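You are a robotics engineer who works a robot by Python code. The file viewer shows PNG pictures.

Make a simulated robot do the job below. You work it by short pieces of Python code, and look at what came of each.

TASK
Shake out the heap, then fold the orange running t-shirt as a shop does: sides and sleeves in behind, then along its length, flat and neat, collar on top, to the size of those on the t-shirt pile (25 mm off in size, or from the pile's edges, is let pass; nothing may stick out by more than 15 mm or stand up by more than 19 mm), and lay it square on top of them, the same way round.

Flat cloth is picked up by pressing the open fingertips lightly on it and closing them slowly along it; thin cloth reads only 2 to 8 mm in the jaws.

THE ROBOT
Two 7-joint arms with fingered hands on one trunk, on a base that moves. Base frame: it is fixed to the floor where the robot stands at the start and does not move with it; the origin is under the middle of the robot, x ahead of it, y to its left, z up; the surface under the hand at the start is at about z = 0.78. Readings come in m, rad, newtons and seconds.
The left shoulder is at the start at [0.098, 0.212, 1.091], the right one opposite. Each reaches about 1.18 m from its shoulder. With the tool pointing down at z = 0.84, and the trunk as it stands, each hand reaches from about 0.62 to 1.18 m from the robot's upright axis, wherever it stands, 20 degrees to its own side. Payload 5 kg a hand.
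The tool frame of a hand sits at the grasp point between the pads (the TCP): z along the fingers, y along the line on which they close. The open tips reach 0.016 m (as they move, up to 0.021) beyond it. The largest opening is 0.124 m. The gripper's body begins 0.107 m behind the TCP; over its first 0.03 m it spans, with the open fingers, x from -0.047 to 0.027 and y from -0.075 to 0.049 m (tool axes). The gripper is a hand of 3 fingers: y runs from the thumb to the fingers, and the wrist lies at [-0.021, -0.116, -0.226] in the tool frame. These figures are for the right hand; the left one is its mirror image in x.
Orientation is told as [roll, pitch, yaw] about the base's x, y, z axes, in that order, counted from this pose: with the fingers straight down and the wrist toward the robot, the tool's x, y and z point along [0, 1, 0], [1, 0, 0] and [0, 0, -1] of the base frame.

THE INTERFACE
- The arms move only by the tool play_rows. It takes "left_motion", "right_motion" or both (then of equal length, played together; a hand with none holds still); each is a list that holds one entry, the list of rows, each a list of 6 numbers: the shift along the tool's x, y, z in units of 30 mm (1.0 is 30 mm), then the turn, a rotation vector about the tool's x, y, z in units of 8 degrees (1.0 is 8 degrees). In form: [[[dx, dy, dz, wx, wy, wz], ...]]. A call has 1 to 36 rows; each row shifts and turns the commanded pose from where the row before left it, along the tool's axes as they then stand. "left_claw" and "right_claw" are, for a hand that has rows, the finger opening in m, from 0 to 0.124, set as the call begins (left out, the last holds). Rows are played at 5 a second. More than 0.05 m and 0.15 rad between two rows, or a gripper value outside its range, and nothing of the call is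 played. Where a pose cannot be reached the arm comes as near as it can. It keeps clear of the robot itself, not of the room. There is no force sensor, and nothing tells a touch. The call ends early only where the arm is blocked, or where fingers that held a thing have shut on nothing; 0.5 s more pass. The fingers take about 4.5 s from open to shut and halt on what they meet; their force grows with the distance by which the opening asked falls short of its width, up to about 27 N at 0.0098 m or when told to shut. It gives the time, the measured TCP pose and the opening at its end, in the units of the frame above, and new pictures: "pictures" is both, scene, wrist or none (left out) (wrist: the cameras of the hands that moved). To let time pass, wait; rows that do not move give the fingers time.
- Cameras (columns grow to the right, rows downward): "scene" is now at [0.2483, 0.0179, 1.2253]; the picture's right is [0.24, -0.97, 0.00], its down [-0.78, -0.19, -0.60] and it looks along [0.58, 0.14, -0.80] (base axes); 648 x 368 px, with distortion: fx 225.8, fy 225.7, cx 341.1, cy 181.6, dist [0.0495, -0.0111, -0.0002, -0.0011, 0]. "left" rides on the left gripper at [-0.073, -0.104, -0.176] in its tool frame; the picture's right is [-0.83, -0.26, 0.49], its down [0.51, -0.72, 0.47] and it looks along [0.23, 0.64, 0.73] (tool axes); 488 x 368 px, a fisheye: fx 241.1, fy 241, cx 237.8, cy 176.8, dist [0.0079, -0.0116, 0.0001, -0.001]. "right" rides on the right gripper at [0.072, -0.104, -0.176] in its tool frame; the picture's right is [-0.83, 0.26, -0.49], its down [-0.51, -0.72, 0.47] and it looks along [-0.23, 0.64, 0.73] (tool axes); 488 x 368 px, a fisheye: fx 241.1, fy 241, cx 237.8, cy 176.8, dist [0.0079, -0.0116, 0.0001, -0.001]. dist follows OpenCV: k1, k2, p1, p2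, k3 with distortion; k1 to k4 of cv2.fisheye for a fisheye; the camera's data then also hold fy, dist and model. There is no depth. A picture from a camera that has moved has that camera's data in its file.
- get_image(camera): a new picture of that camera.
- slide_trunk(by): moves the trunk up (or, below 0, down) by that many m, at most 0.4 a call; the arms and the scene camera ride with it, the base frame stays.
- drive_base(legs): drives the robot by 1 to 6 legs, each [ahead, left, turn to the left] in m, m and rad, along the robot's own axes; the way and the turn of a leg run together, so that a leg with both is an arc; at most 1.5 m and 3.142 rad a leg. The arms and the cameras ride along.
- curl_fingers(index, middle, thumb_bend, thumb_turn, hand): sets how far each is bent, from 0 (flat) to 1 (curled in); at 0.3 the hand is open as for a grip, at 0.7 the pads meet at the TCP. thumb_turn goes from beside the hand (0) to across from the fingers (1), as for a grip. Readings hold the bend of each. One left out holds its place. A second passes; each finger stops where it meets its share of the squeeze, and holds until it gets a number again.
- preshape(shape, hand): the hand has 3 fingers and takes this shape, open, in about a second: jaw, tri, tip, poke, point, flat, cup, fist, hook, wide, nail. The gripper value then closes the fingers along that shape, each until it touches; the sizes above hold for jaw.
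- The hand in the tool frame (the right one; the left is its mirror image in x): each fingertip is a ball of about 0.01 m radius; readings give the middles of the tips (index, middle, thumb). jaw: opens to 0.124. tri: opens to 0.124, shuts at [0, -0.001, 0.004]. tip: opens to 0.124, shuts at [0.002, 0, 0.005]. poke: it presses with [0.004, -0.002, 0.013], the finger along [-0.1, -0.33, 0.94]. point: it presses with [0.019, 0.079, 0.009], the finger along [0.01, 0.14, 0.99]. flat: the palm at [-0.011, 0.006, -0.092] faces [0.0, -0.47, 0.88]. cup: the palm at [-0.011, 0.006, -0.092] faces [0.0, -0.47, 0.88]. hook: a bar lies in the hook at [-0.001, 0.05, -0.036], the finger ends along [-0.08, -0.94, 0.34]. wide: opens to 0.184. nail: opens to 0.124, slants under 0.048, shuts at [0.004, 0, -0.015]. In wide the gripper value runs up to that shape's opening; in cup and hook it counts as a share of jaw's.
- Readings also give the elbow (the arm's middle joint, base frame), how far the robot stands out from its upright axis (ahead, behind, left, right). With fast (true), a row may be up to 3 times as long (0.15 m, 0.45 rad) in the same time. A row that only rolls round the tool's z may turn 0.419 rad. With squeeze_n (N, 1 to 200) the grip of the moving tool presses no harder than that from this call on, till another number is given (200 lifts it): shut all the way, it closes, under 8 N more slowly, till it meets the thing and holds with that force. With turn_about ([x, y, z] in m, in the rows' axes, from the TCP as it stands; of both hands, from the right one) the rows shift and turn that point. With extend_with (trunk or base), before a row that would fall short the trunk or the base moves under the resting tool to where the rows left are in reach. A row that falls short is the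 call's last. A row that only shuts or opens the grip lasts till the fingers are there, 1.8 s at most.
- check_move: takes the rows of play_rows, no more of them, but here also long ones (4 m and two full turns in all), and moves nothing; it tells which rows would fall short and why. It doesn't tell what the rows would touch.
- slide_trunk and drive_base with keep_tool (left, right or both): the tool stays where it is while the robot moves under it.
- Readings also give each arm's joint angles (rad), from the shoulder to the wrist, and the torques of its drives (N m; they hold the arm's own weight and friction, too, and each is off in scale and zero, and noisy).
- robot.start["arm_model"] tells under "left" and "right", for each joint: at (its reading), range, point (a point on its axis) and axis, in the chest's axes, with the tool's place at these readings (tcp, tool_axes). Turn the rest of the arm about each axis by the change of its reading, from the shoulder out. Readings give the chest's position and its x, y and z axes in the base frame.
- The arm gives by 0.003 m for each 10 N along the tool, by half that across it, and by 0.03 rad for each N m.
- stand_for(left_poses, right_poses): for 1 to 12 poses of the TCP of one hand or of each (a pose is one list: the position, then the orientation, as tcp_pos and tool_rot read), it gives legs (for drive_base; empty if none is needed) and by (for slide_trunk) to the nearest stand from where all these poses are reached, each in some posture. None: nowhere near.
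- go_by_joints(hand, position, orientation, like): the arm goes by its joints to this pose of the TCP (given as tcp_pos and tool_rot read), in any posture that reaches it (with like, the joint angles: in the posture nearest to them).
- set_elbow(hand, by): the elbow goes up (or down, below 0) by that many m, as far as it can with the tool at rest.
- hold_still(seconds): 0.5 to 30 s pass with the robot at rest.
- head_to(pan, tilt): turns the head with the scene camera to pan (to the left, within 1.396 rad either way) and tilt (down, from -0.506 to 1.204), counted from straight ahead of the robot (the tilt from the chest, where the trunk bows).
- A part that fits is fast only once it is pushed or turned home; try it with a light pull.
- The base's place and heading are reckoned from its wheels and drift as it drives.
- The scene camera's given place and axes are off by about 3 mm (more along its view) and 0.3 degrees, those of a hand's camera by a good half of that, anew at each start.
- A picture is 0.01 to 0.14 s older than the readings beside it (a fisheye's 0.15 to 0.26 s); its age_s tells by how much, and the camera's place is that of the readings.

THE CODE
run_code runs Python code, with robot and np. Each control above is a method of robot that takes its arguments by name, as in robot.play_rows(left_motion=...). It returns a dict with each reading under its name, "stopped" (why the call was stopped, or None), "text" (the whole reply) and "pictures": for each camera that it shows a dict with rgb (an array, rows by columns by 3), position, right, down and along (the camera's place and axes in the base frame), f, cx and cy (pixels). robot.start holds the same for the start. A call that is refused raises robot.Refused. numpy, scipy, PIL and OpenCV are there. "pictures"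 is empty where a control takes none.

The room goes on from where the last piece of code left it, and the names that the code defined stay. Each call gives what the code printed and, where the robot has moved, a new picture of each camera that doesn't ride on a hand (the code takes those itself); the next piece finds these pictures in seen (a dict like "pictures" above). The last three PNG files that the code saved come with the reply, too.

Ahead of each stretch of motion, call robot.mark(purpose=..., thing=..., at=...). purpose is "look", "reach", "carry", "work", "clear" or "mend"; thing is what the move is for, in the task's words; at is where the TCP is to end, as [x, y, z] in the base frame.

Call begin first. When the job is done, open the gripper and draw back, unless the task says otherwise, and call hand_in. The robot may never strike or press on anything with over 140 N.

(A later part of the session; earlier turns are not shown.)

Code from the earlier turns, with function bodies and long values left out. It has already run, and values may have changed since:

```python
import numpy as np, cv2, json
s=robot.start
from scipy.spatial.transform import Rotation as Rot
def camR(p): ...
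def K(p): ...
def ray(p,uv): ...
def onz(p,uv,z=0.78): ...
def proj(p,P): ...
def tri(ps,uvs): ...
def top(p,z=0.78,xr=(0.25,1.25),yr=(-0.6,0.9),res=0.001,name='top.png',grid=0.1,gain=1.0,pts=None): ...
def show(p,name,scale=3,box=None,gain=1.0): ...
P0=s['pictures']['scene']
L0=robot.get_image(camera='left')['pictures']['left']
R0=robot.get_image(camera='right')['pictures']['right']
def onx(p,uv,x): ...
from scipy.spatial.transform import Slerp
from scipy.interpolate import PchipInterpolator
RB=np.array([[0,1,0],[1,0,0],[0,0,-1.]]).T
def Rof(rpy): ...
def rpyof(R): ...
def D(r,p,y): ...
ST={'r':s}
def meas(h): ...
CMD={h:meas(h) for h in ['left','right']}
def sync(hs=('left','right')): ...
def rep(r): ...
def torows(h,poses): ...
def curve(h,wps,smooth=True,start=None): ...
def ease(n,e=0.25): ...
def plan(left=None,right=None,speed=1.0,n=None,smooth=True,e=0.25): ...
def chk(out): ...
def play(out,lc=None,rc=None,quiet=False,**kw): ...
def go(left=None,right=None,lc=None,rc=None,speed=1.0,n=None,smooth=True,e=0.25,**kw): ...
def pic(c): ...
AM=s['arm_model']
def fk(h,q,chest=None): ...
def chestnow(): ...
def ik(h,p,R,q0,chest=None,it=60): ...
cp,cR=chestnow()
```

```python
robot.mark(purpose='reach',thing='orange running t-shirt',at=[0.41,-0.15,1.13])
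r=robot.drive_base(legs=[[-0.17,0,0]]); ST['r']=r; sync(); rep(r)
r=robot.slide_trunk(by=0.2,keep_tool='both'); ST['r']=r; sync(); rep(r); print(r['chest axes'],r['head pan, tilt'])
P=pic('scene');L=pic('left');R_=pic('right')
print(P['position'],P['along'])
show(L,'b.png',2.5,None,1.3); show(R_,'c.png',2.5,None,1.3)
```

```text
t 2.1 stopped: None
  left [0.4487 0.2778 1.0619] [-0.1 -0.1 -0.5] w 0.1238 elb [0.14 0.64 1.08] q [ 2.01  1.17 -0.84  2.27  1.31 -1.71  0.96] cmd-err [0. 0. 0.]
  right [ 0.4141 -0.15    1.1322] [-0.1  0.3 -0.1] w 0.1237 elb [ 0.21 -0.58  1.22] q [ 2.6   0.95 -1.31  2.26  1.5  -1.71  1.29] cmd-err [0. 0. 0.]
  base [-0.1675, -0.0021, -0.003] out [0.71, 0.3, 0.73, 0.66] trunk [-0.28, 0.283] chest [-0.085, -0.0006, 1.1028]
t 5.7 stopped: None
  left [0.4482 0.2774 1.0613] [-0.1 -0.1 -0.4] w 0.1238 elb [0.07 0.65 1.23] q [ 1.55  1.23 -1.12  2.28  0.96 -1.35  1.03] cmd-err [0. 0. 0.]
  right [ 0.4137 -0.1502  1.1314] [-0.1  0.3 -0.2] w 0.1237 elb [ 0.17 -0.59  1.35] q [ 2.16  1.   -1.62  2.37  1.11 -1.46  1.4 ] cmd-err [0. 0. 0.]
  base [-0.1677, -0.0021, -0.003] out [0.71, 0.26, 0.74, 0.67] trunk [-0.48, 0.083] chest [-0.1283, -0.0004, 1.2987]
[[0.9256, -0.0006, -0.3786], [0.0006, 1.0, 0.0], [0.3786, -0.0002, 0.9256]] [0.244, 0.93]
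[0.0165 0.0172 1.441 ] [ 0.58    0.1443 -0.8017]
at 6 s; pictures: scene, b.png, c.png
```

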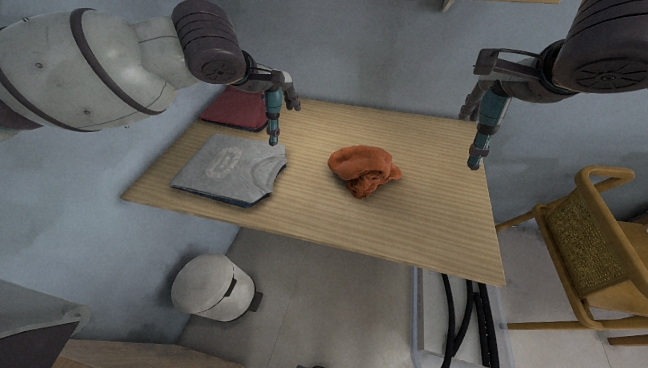

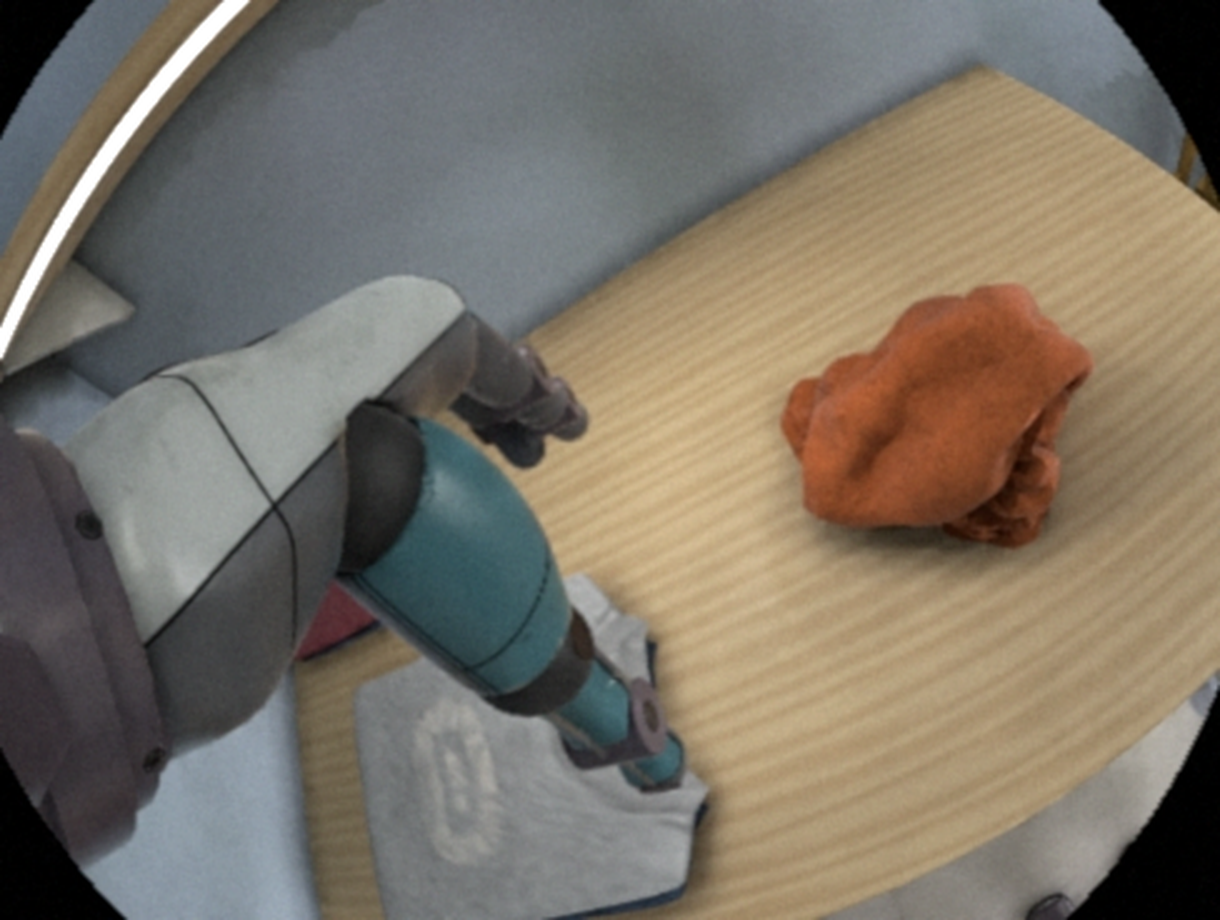

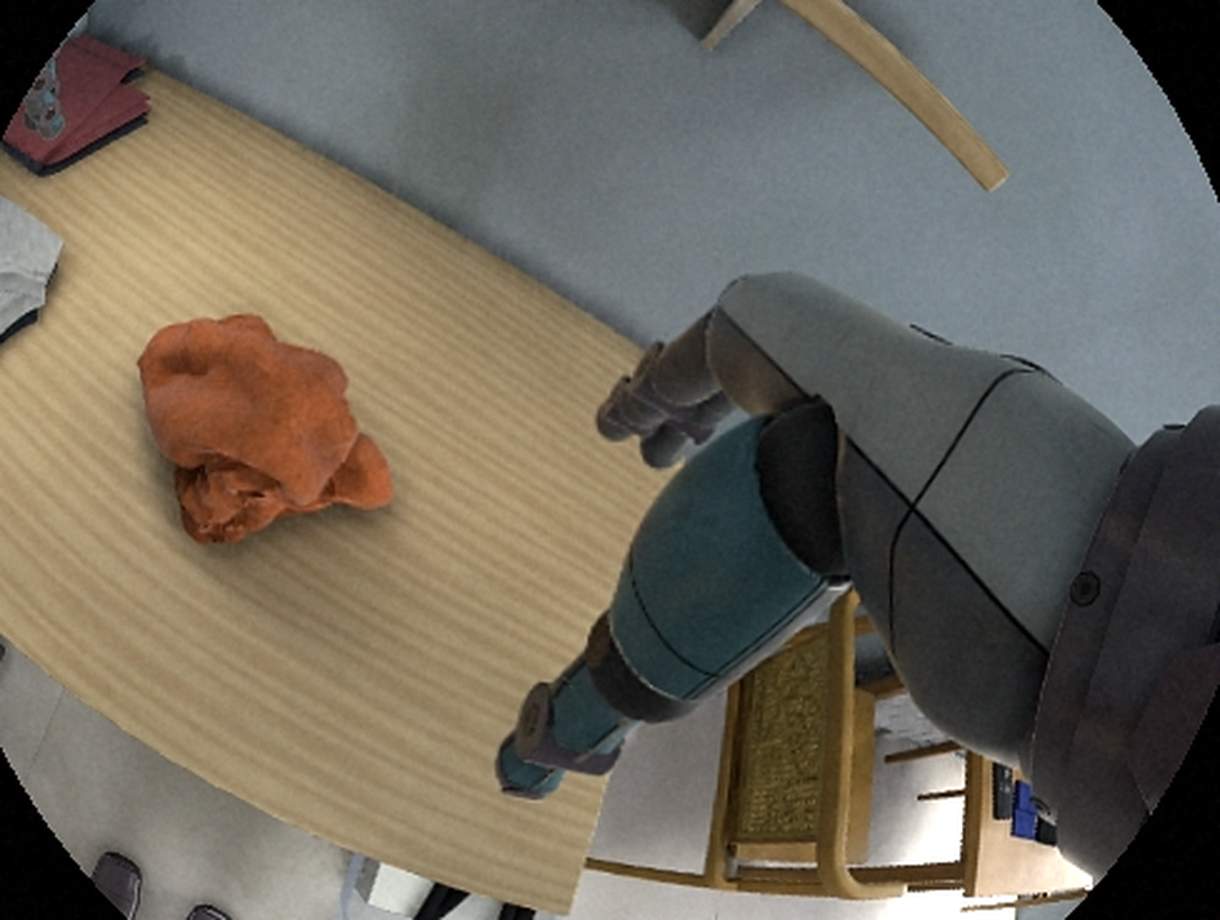

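```python
P1,L1,R1=P,L,R_
print('shelf end',tri([R0,R1],[(897/2,288/2),(1010/2.5,175/2.5)]),tri([R0,R1],[(872/2,305/2),(990/2.5,191/2.5)]))
print('bracket',tri([R0,R1],[(545/2,70/2),(707/2.5,48/2.5)]))
print('table corners',tri([P1,R1],[(505,286),(568/2.5,914/2.5)]),tri([P0,L1],[(1552/3,337/3),(983/2.5,66/2.5)]),onz(P1,[(121,198),(505,286)]))
print('bunch',tri([P0,R1,P1],[(280+530/8,130+845/8),(208/2.5,542/2.5),(362,197)]))
robot.mark(purpose='reach',thing='orange running t-shirt',at=[0.46,0.02,0.93])
go(right=[((0.46,0.02,0.93),D(0,0,0))],rc=0.08)
R2=pic('right'); show(R2,'c.png',3,None,1.3)
```

```text
shelf end (array([ 0.6555, -0.2616,  1.3026]), [0.0009115583724852246, 0.0009115583724856859]) (array([ 0.6543, -0.2603,  1.2864]), [0.0004898941755411576, 0.0004898941755410421])
bracket (array([ 0.9203, -0.0895,  1.1821]), [0.0014503340955041276, 0.0014503340955041473])
table corners (array([ 0.2677, -0.3793,  0.7698]), [0.0019053534979737569, 0.001905353497973835]) (array([ 0.9345, -0.3511,  0.7989]), [0.0022857996378259624, 0.002285799637825794]) [[ 0.2506  0.8334  0.78  ]
 [ 0.2636 -0.3711  0.78  ]]
bunch (array([0.4397, 0.0507, 0.7867]), [0.005876267465868299, 0.002716749591650732, 0.003266094961604731])
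t 7.8 stopped: None
  left [0.448  0.2772 1.0624] [-0.1 -0.1 -0.4] w 0.1238 elb [0.07 0.65 1.23] q [ 1.55  1.23 -1.11  2.28  0.96 -1.36  1.03] cmd-err [-0.2 -0.2  1.1]
  right [0.4593 0.0198 0.9312] [-0.2  0.   0.2] w 0.0802 elb [ 0.31 -0.43  1.24] q [ 1.87  0.55 -1.79  2.11  0.72 -1.43  1.69] cmd-err [-0.7 -0.2  1.2]
  base [-0.1676, -0.0021, -0.003] out [0.72, 0.26, 0.74, 0.52] trunk [-0.48, 0.083] chest [-0.1283, -0.0005, 1.2982]
at 8 s; pictures: scene, c.png
```

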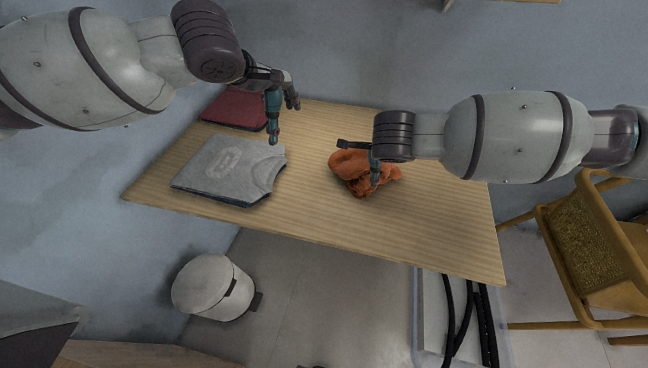

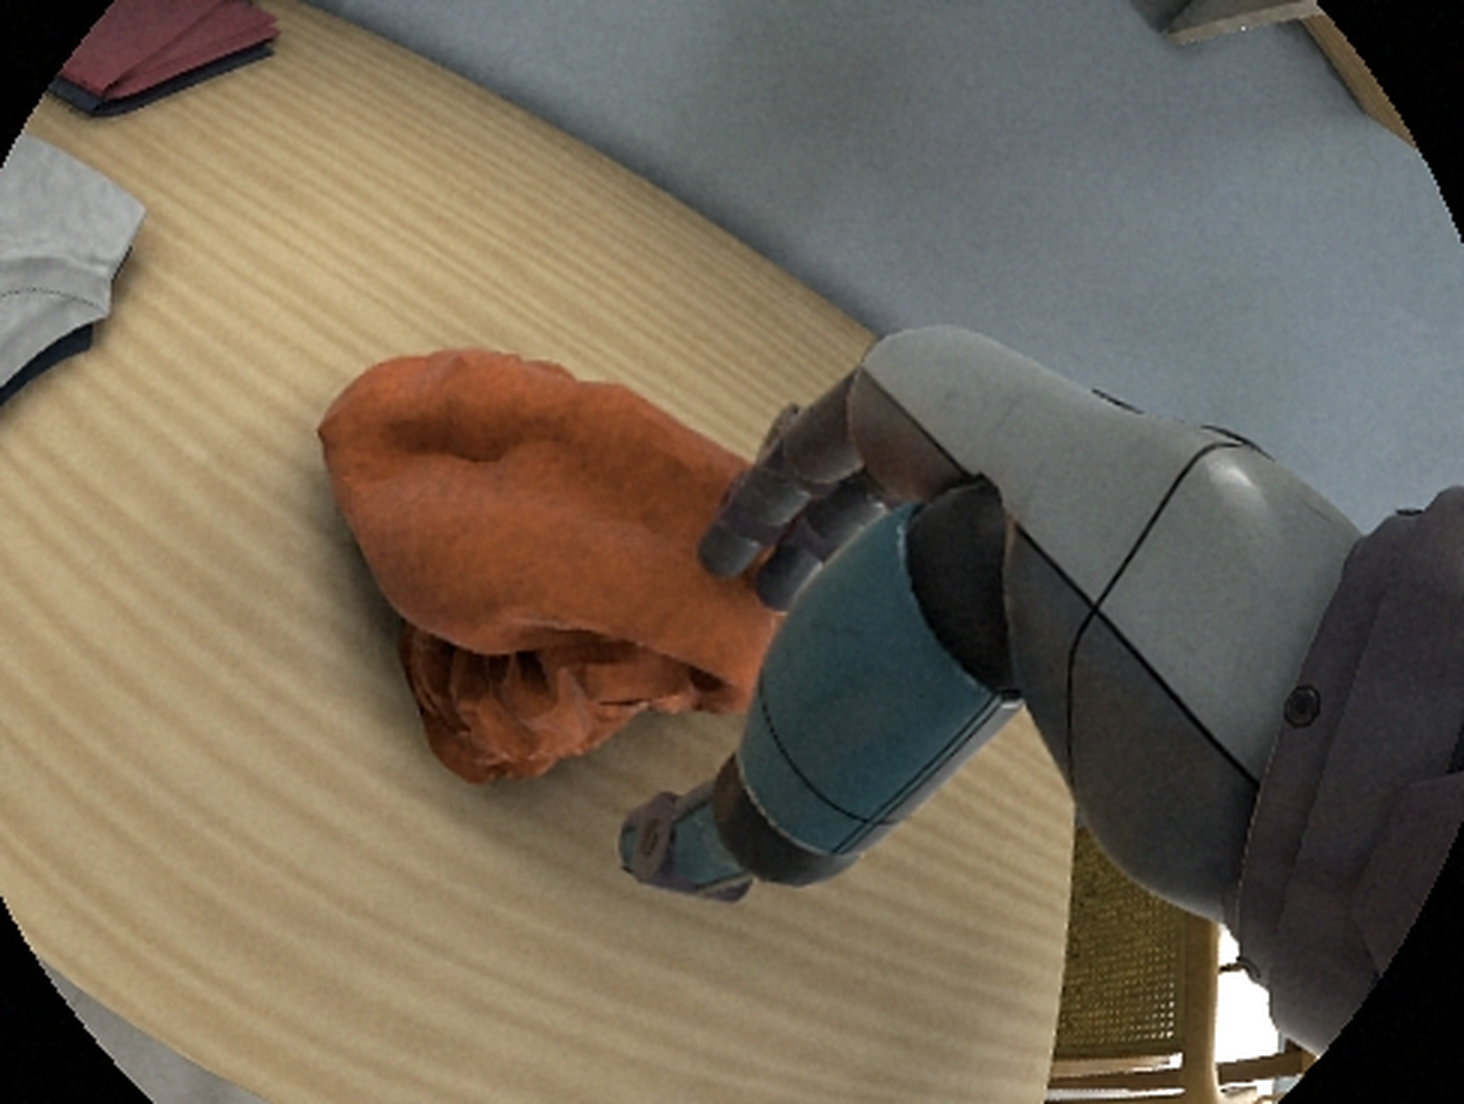

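```python
print(onz(P1,[(558,2),(520,1)],1.286))
show(R2,'a.png',9,(120,185,260,275),1.7)
show(R1,'b.png',12,(60,160,165,230),1.7)
L2=pic('left'); show(L2,'c.png',9,(350,130,450,230),1.6)
```

```text
[[ 0.6384 -0.251   1.286 ]
 [ 0.6325 -0.1849  1.286 ]]
at 8 s; pictures: a.png, b.png, c.png
```

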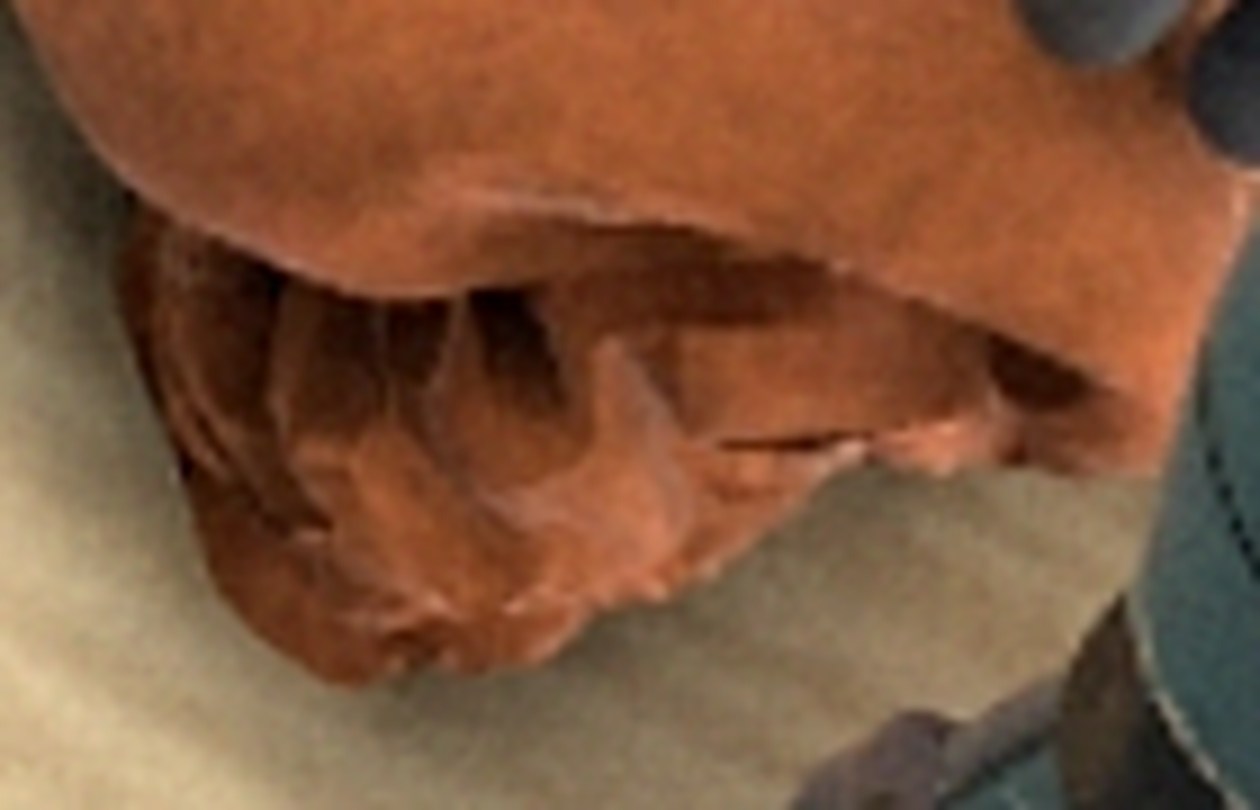

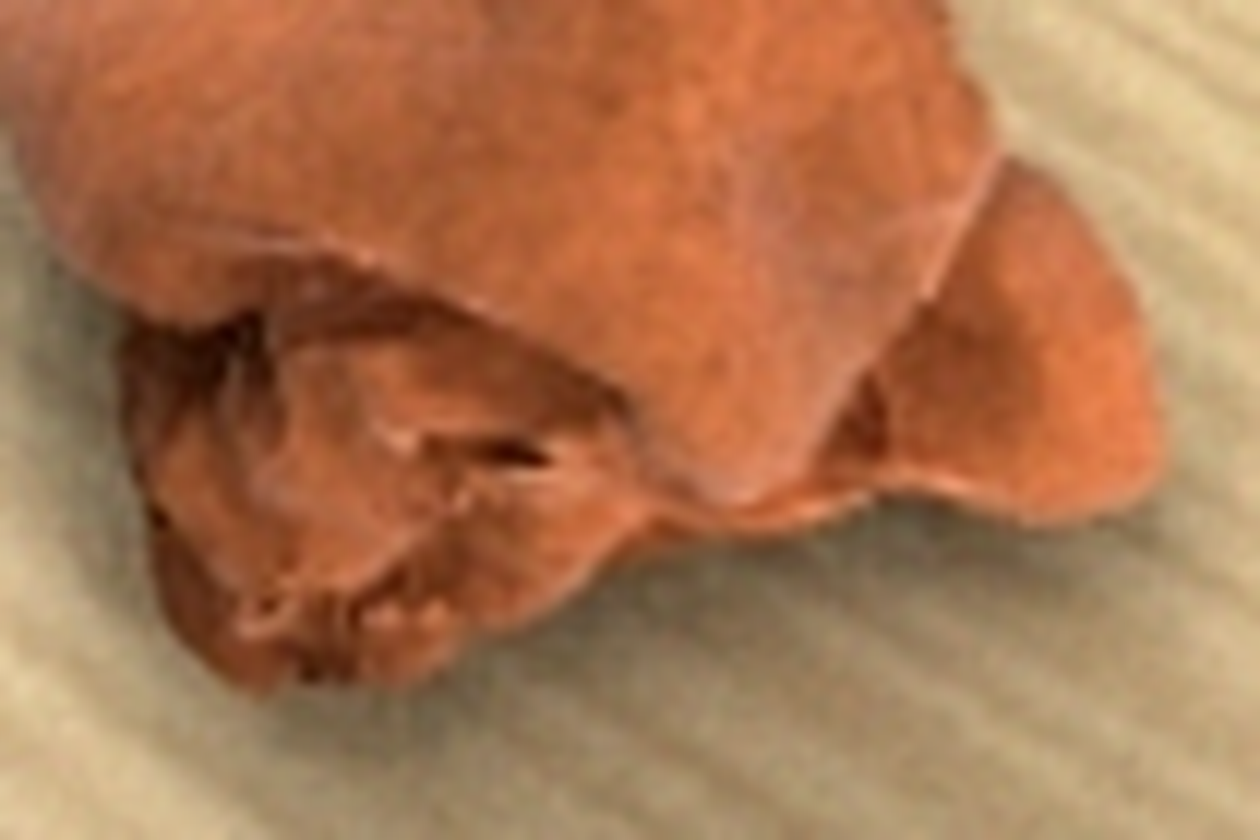

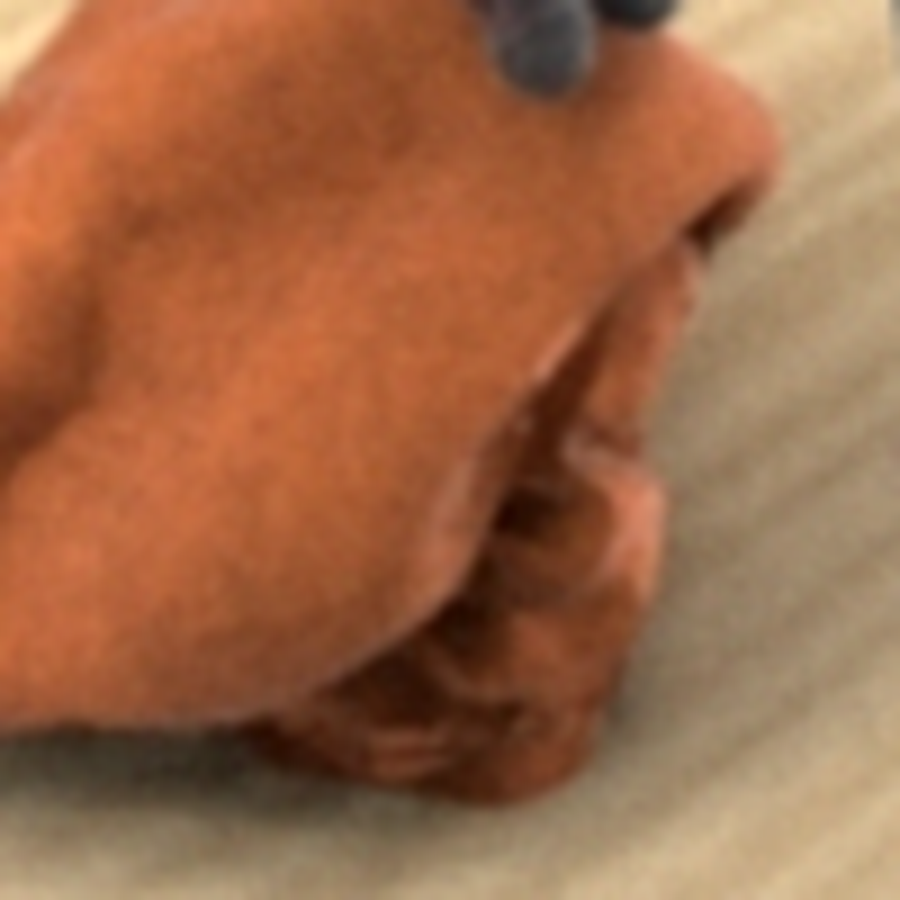

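```python
print(onz(R2,[(120+350/9,185+685/9),(120+560/9,185+650/9)],0.785),onz(R2,[(120+500/9,185+520/9)],0.82))
robot.mark(purpose='reach',thing='orange running t-shirt',at=[0.462,0.052,0.805])
go(right=[((0.46,0.048,0.87),None),((0.462,0.052,0.805),None)],rc=0.065,speed=0.6)
def hold(h,n): return {k:[CMD[k]]*n for k in h}
r=play(hold(['right'],10),rc=0.0)
R3=pic('right'); show(R3,'c.png',3,None,1.3)
print(r['right_joint torques'],r['right_fingertips'])
```

```text
[[0.4377 0.0525 0.785 ]
 [0.4583 0.0251 0.785 ]] [[0.4603 0.0474 0.82  ]]
t 9.8 stopped: None
  left [0.4462 0.2771 1.0627] [-0.1 -0.2 -0.4] w 0.1238 elb [0.07 0.65 1.23] q [ 1.55  1.23 -1.12  2.28  0.96 -1.35  1.03] cmd-err [-2.  -0.3  1.4]
  right [0.4629 0.053  0.816 ] [ 0.  -1.8  0.1] w 0.0648 elb [ 0.32 -0.39  1.18] q [ 1.72  0.45 -1.88  1.96  0.51 -1.36  1.78] cmd-err [ 0.9  1.  11. ]
  base [-0.1677, -0.0021, -0.003] out [0.71, 0.26, 0.74, 0.47] trunk [-0.48, 0.083] chest [-0.1308, -0.001, 1.2987]
t 16.7 stopped: None
  left [0.4472 0.2774 1.0628] [-0.1 -0.2 -0.4] w 0.1238 elb [0.07 0.65 1.23] q [ 1.55  1.24 -1.11  2.28  0.96 -1.35  1.03] cmd-err [-1.   0.   1.5]
  right [0.4647 0.0533 0.8154] [ 0.  -1.9  0.2] w 0.0243 elb [ 0.32 -0.39  1.18] q [ 1.72  0.45 -1.88  1.96  0.51 -1.36  1.78] cmd-err [ 2.7  1.3 10.4]
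  base [-0.1676, -0.0021, -0.003] out [0.71, 0.26, 0.74, 0.47] trunk [-0.48, 0.083] chest [-0.1296, -0.0009, 1.2984]
[25.7, 0.6, 6.95, 4.97, 2.35, 0.63, -0.22] [[0.0087, 0.0364, 0.0041], [-0.0157, 0.0352, 0.0029], [0.0011, 0.0057, 0.0]]
at 17 s; pictures: scene, c.png
```

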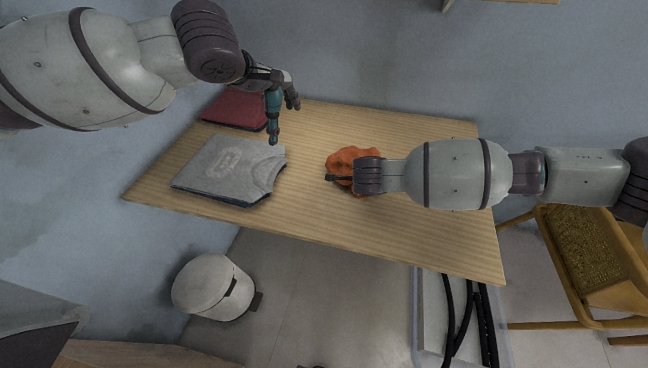

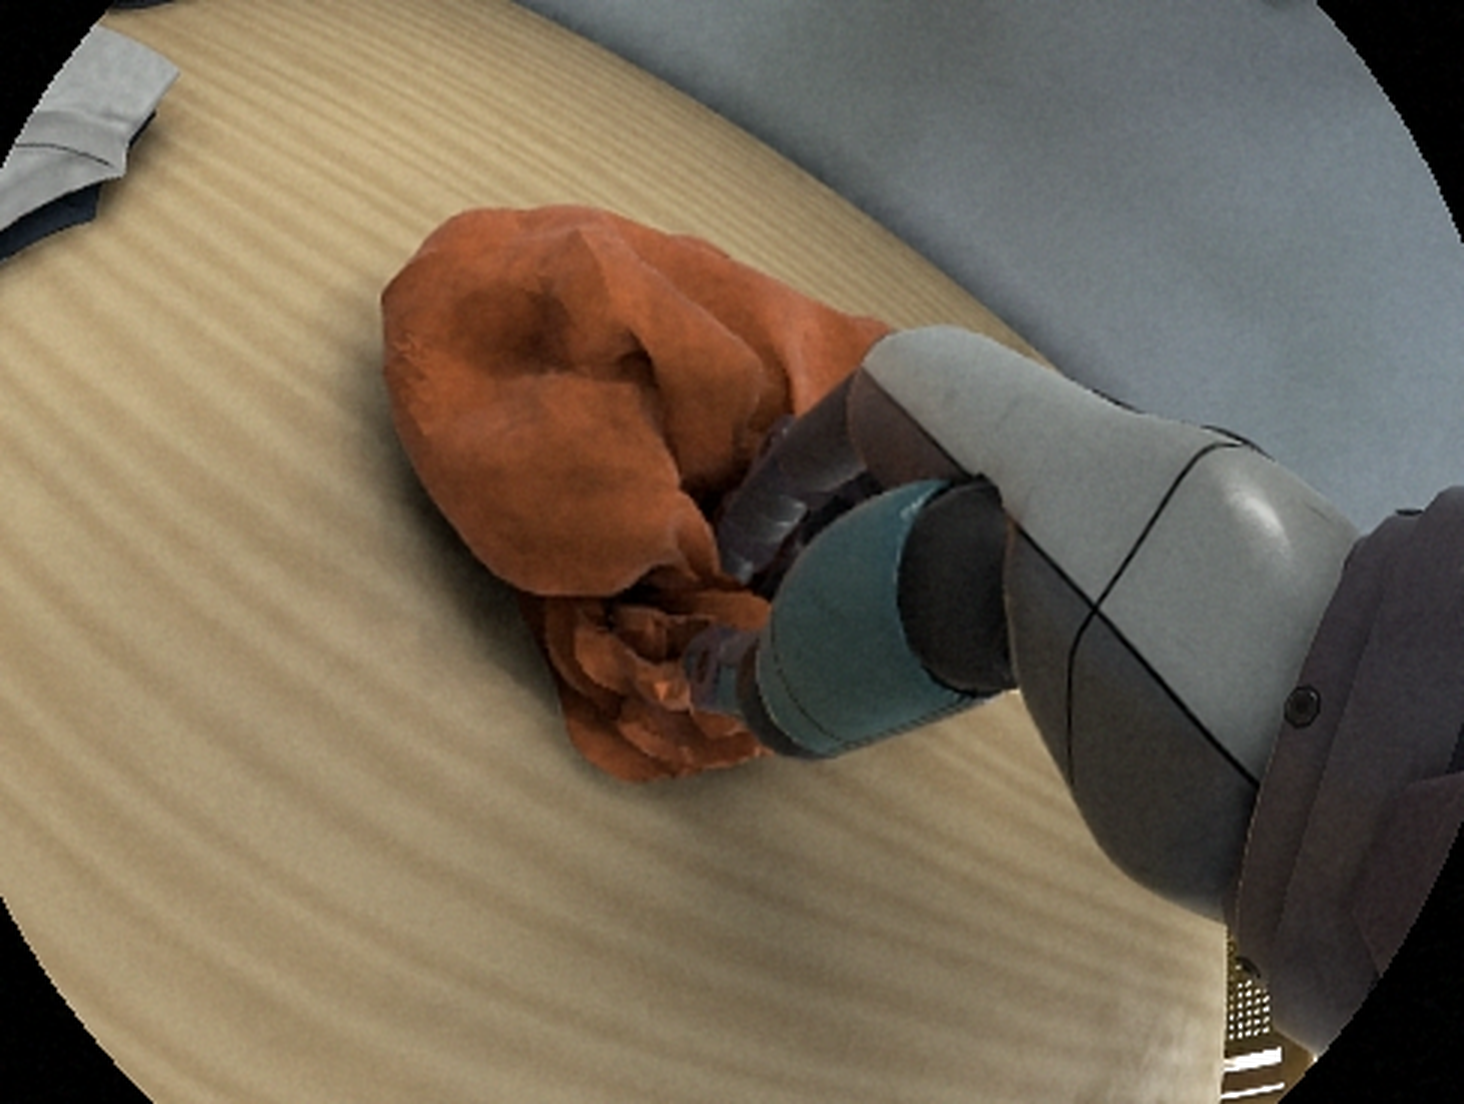

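```python
robot.mark(purpose='work',thing='orange running t-shirt',at=[0.42,0.03,1.60])
o=plan(right=[((0.46,0.052,0.90),D(0,0,0)),((0.42,0.03,1.25),D(35,0,0)),((0.42,0.03,1.60),D(75,0,0))],speed=0.8)
chk(o)
first={'right':o['right'][:8]}; rest={'right':o['right'][8:]}
r=play(first)
R4=pic('right'); show(R4,'c.png',2,None,1.3); print(r['right_fingertips'])
```

```text
CHECK 29 rows: every row is in reach
right fingertips at the last pose, as now bent (base frame): [[0.455, 0.036, 1.609], [0.455, 0.028, 1.585], [0.425, 0.03, 1.602]]
t 18.9 stopped: None
  left [0.4482 0.2778 1.0624] [-0.1 -0.1 -0.4] w 0.1238 elb [0.07 0.65 1.23] q [ 1.55  1.24 -1.11  2.28  0.97 -1.36  1.03] cmd-err [0.  0.4 1.1]
  right [0.4503 0.0479 0.9997] [9.6 0.1 0. ] w 0.0198 elb [ 0.3  -0.45  1.26] q [ 1.9   0.6  -1.68  2.17  0.79 -1.38  1.74] cmd-err [-0.5  0.1  2. ]
  base [-0.1677, -0.0021, -0.003] out [0.71, 0.26, 0.74, 0.53] trunk [-0.48, 0.083] chest [-0.1279, -0.0003, 1.2976]
[[0.0083, 0.0332, 0.0055], [-0.0161, 0.0335, 0.0042], [0.0005, 0.0057, 0.0006]]
at 19 s; pictures: scene, c.png
```

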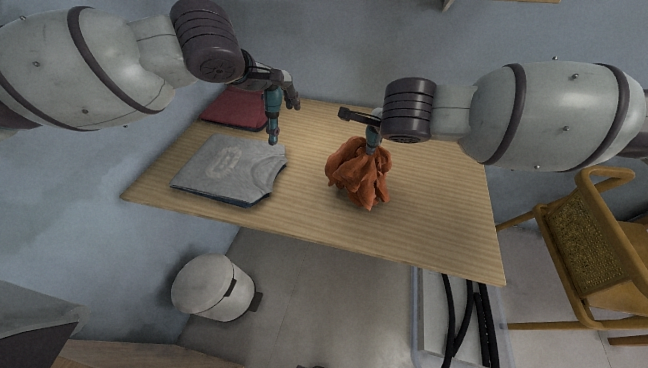

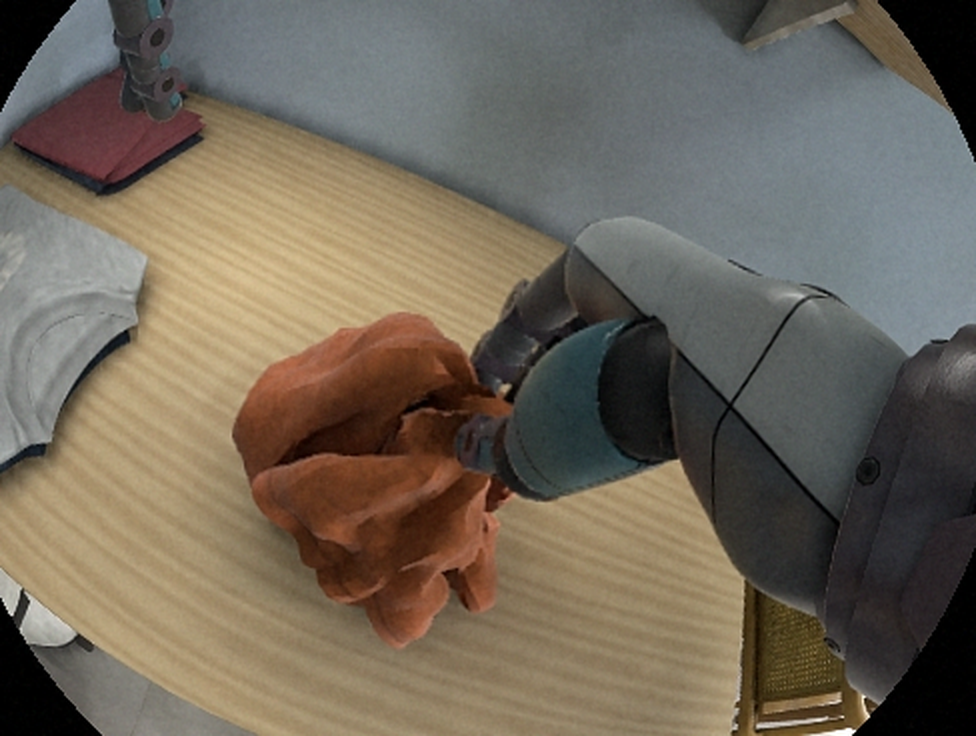

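```python
r=play({'right':o['right'][8:21]})
robot.mark(purpose='look',thing='orange running t-shirt',at=list(map(float,CMD['right'][0])))
r=robot.head_to(pan=0.05,tilt=0.62); ST['r']=r
P=pic('scene');L=pic('left');R_=pic('right')
show(P,'a.png',4,(200,0,480,368),1.4); show(L,'b.png',2.5,None,1.3); show(R_,'c.png',2,None,1.3)
```

```text
t 23.4 stopped: None
  left [0.4478 0.2777 1.062 ] [-0.1 -0.1 -0.4] w 0.1238 elb [0.07 0.65 1.23] q [ 1.55  1.24 -1.11  2.28  0.96 -1.35  1.03] cmd-err [-0.4  0.3  0.7]
  right [0.4189 0.0287 1.4179] [53.8 -0.1  0.3] w 0.0198 elb [ 0.21 -0.56  1.36] q [ 2.12  0.88 -1.14  2.2   1.39 -1.04  1.81] cmd-err [-1.1 -1.3  2.2]
  base [-0.1677, -0.0021, -0.003] out [0.71, 0.26, 0.74, 0.65] trunk [-0.48, 0.083] chest [-0.1286, -0.0006, 1.2983]
at 25 s; pictures: scene, a.png, b.png, c.png
```

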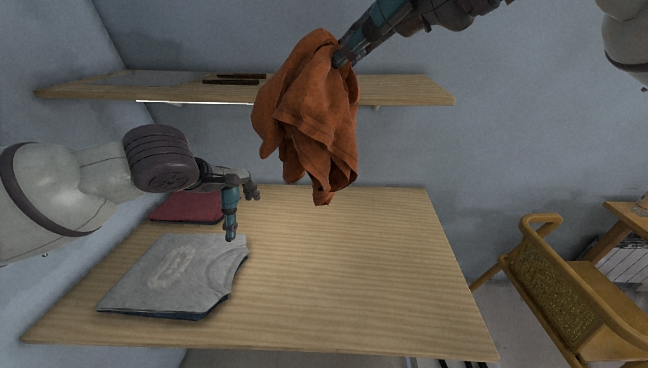

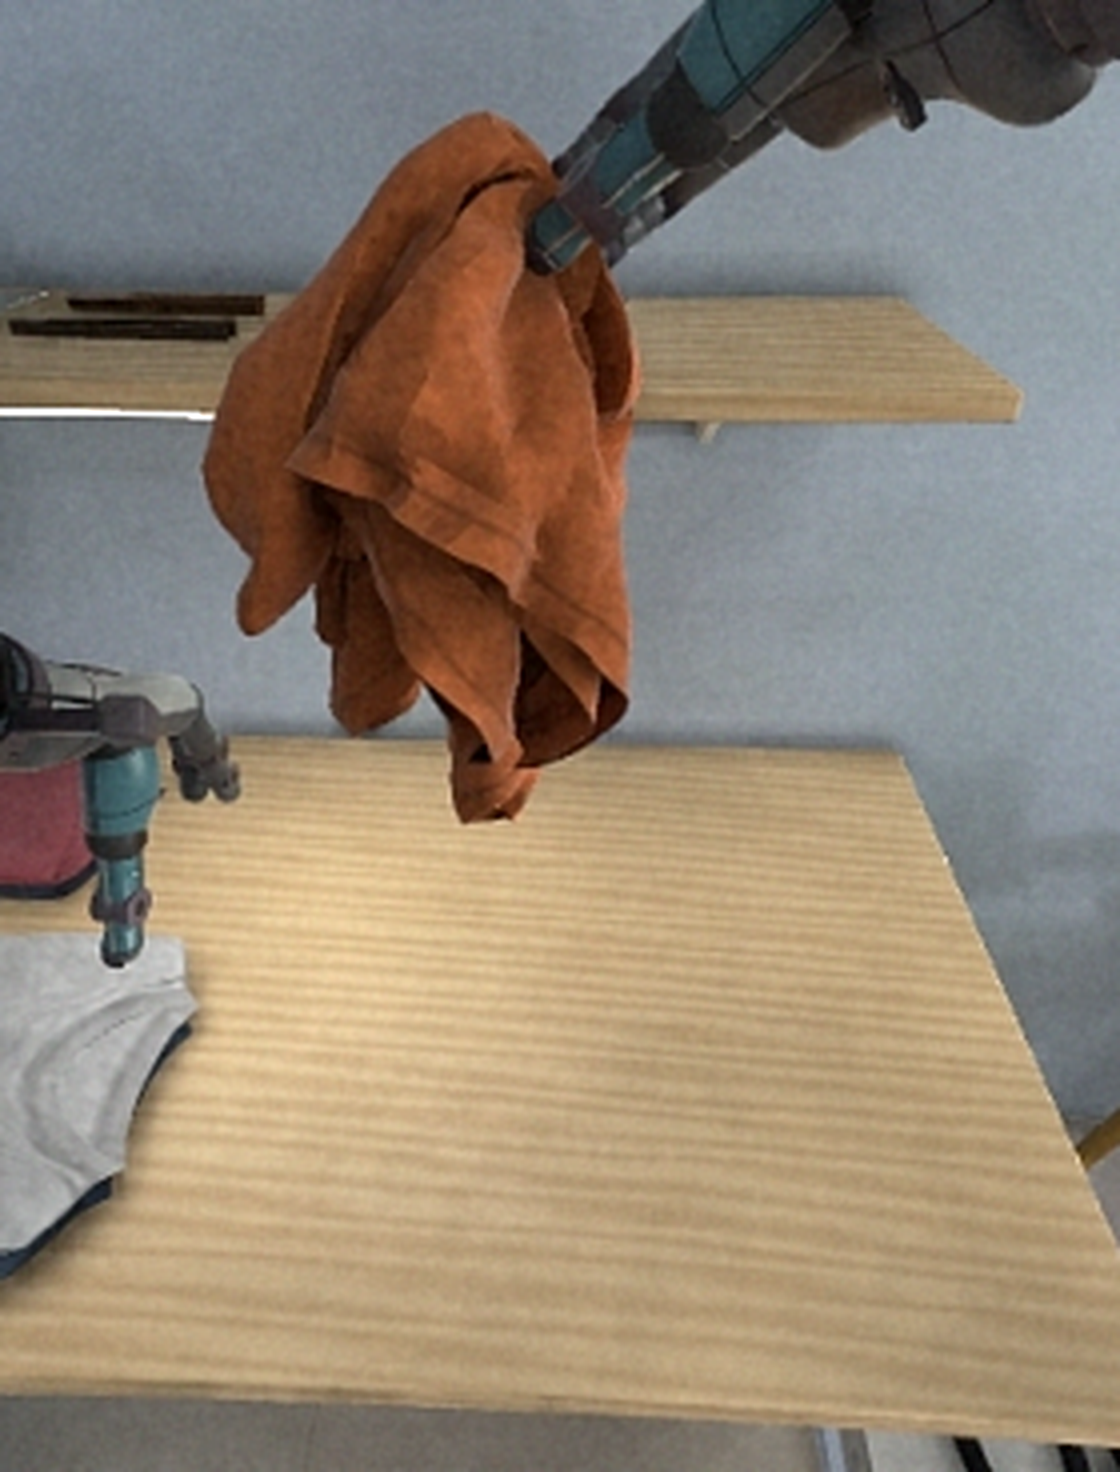

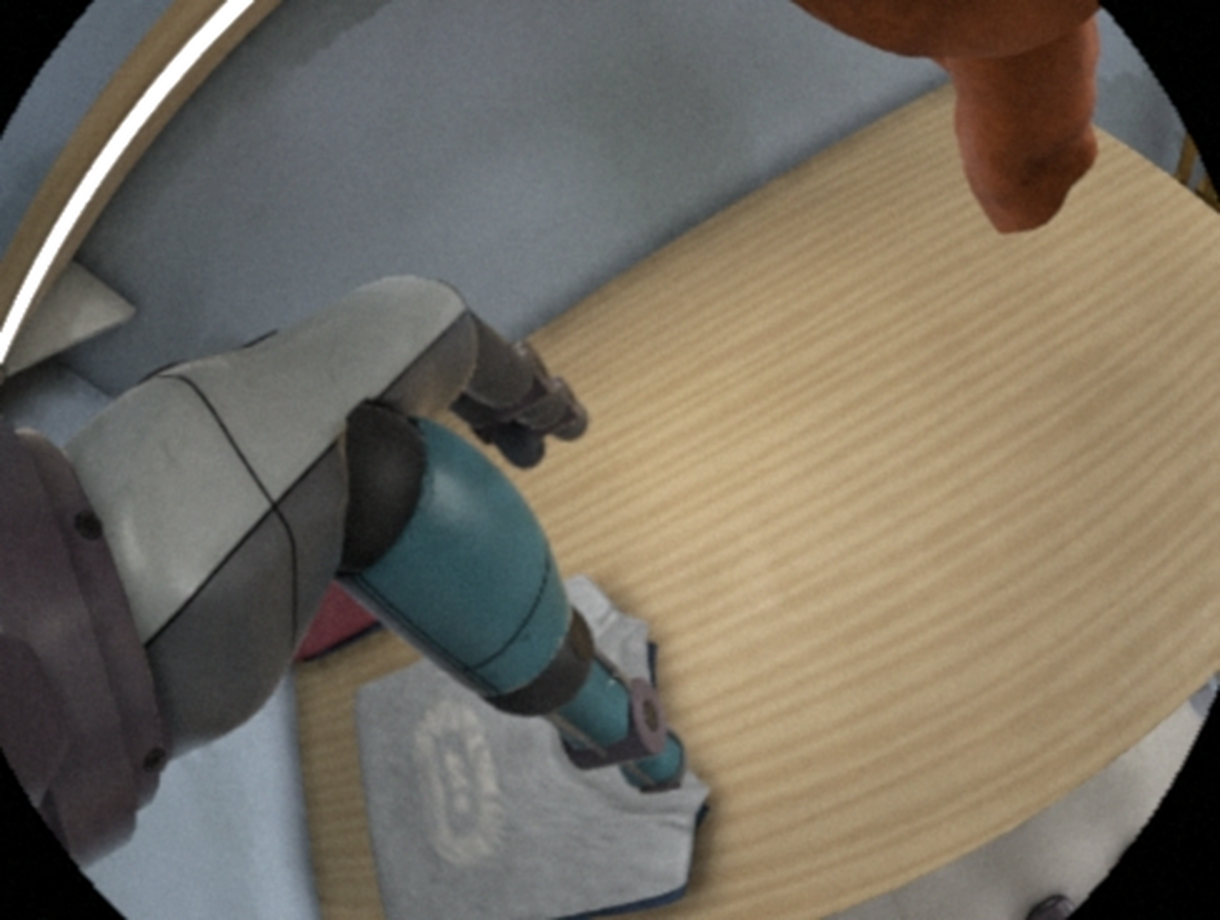

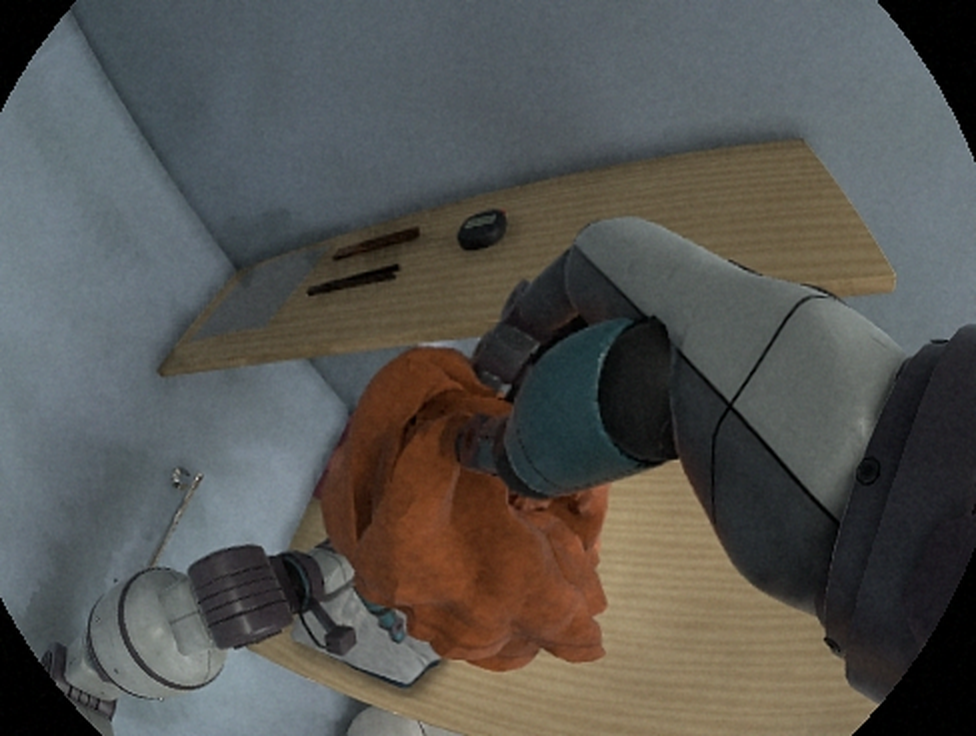

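```python
P5,L5,R5=P,L,R_
def avgpic(c,n=6):
    ps=[pic(c) for i in range(n)]; p=dict(ps[-1]); p['rgb']=np.mean([q['rgb'].astype(float) for q in ps],0); return p
Pa=avgpic('scene'); Ra=avgpic('right')
show(Pa,'a.png',7,(240,20,380,215),1.7); show(Ra,'c.png',7,(150,160,320,345),1.7)
def ony(p,uv,y):
    d=ray(p,uv); t=(y-p['position'][1])/d[:,1]
    return p['position']+d*t[:,None]
print('rail',ony(R5,[(200/2,476/2),(180/2,478/2),(155/2,565/2)],0.80))
print('low tip',tri([P5,L5],[(321,205),(1020/2.5,230/2.5)]))
print('shelf',tri([P5,R5],[(455,98),(893/2,275/2)]),tri([P5,R5],[(34,92),(160/2,370/2)]))
print(robot.hold_still.__doc__ if hasattr(robot.hold_still,'__doc__') else '')
```

```text
rail [[0.5243 0.8    1.115 ]
 [0.4946 0.8    1.1512]
 [0.3216 0.8    1.1095]]
low tip (array([0.4676, 0.0785, 1.077 ]), [0.001750469327170127, 0.0017504693271700842])
shelf (array([ 0.662 , -0.2625,  1.2956]), [0.0002728595714816876, 0.0002728595714815549]) (array([0.6505, 0.8606, 1.2904]), [0.0007319209314113391, 0.0007319209314115639])
None
at 26 s; pictures: a.png, c.png
```

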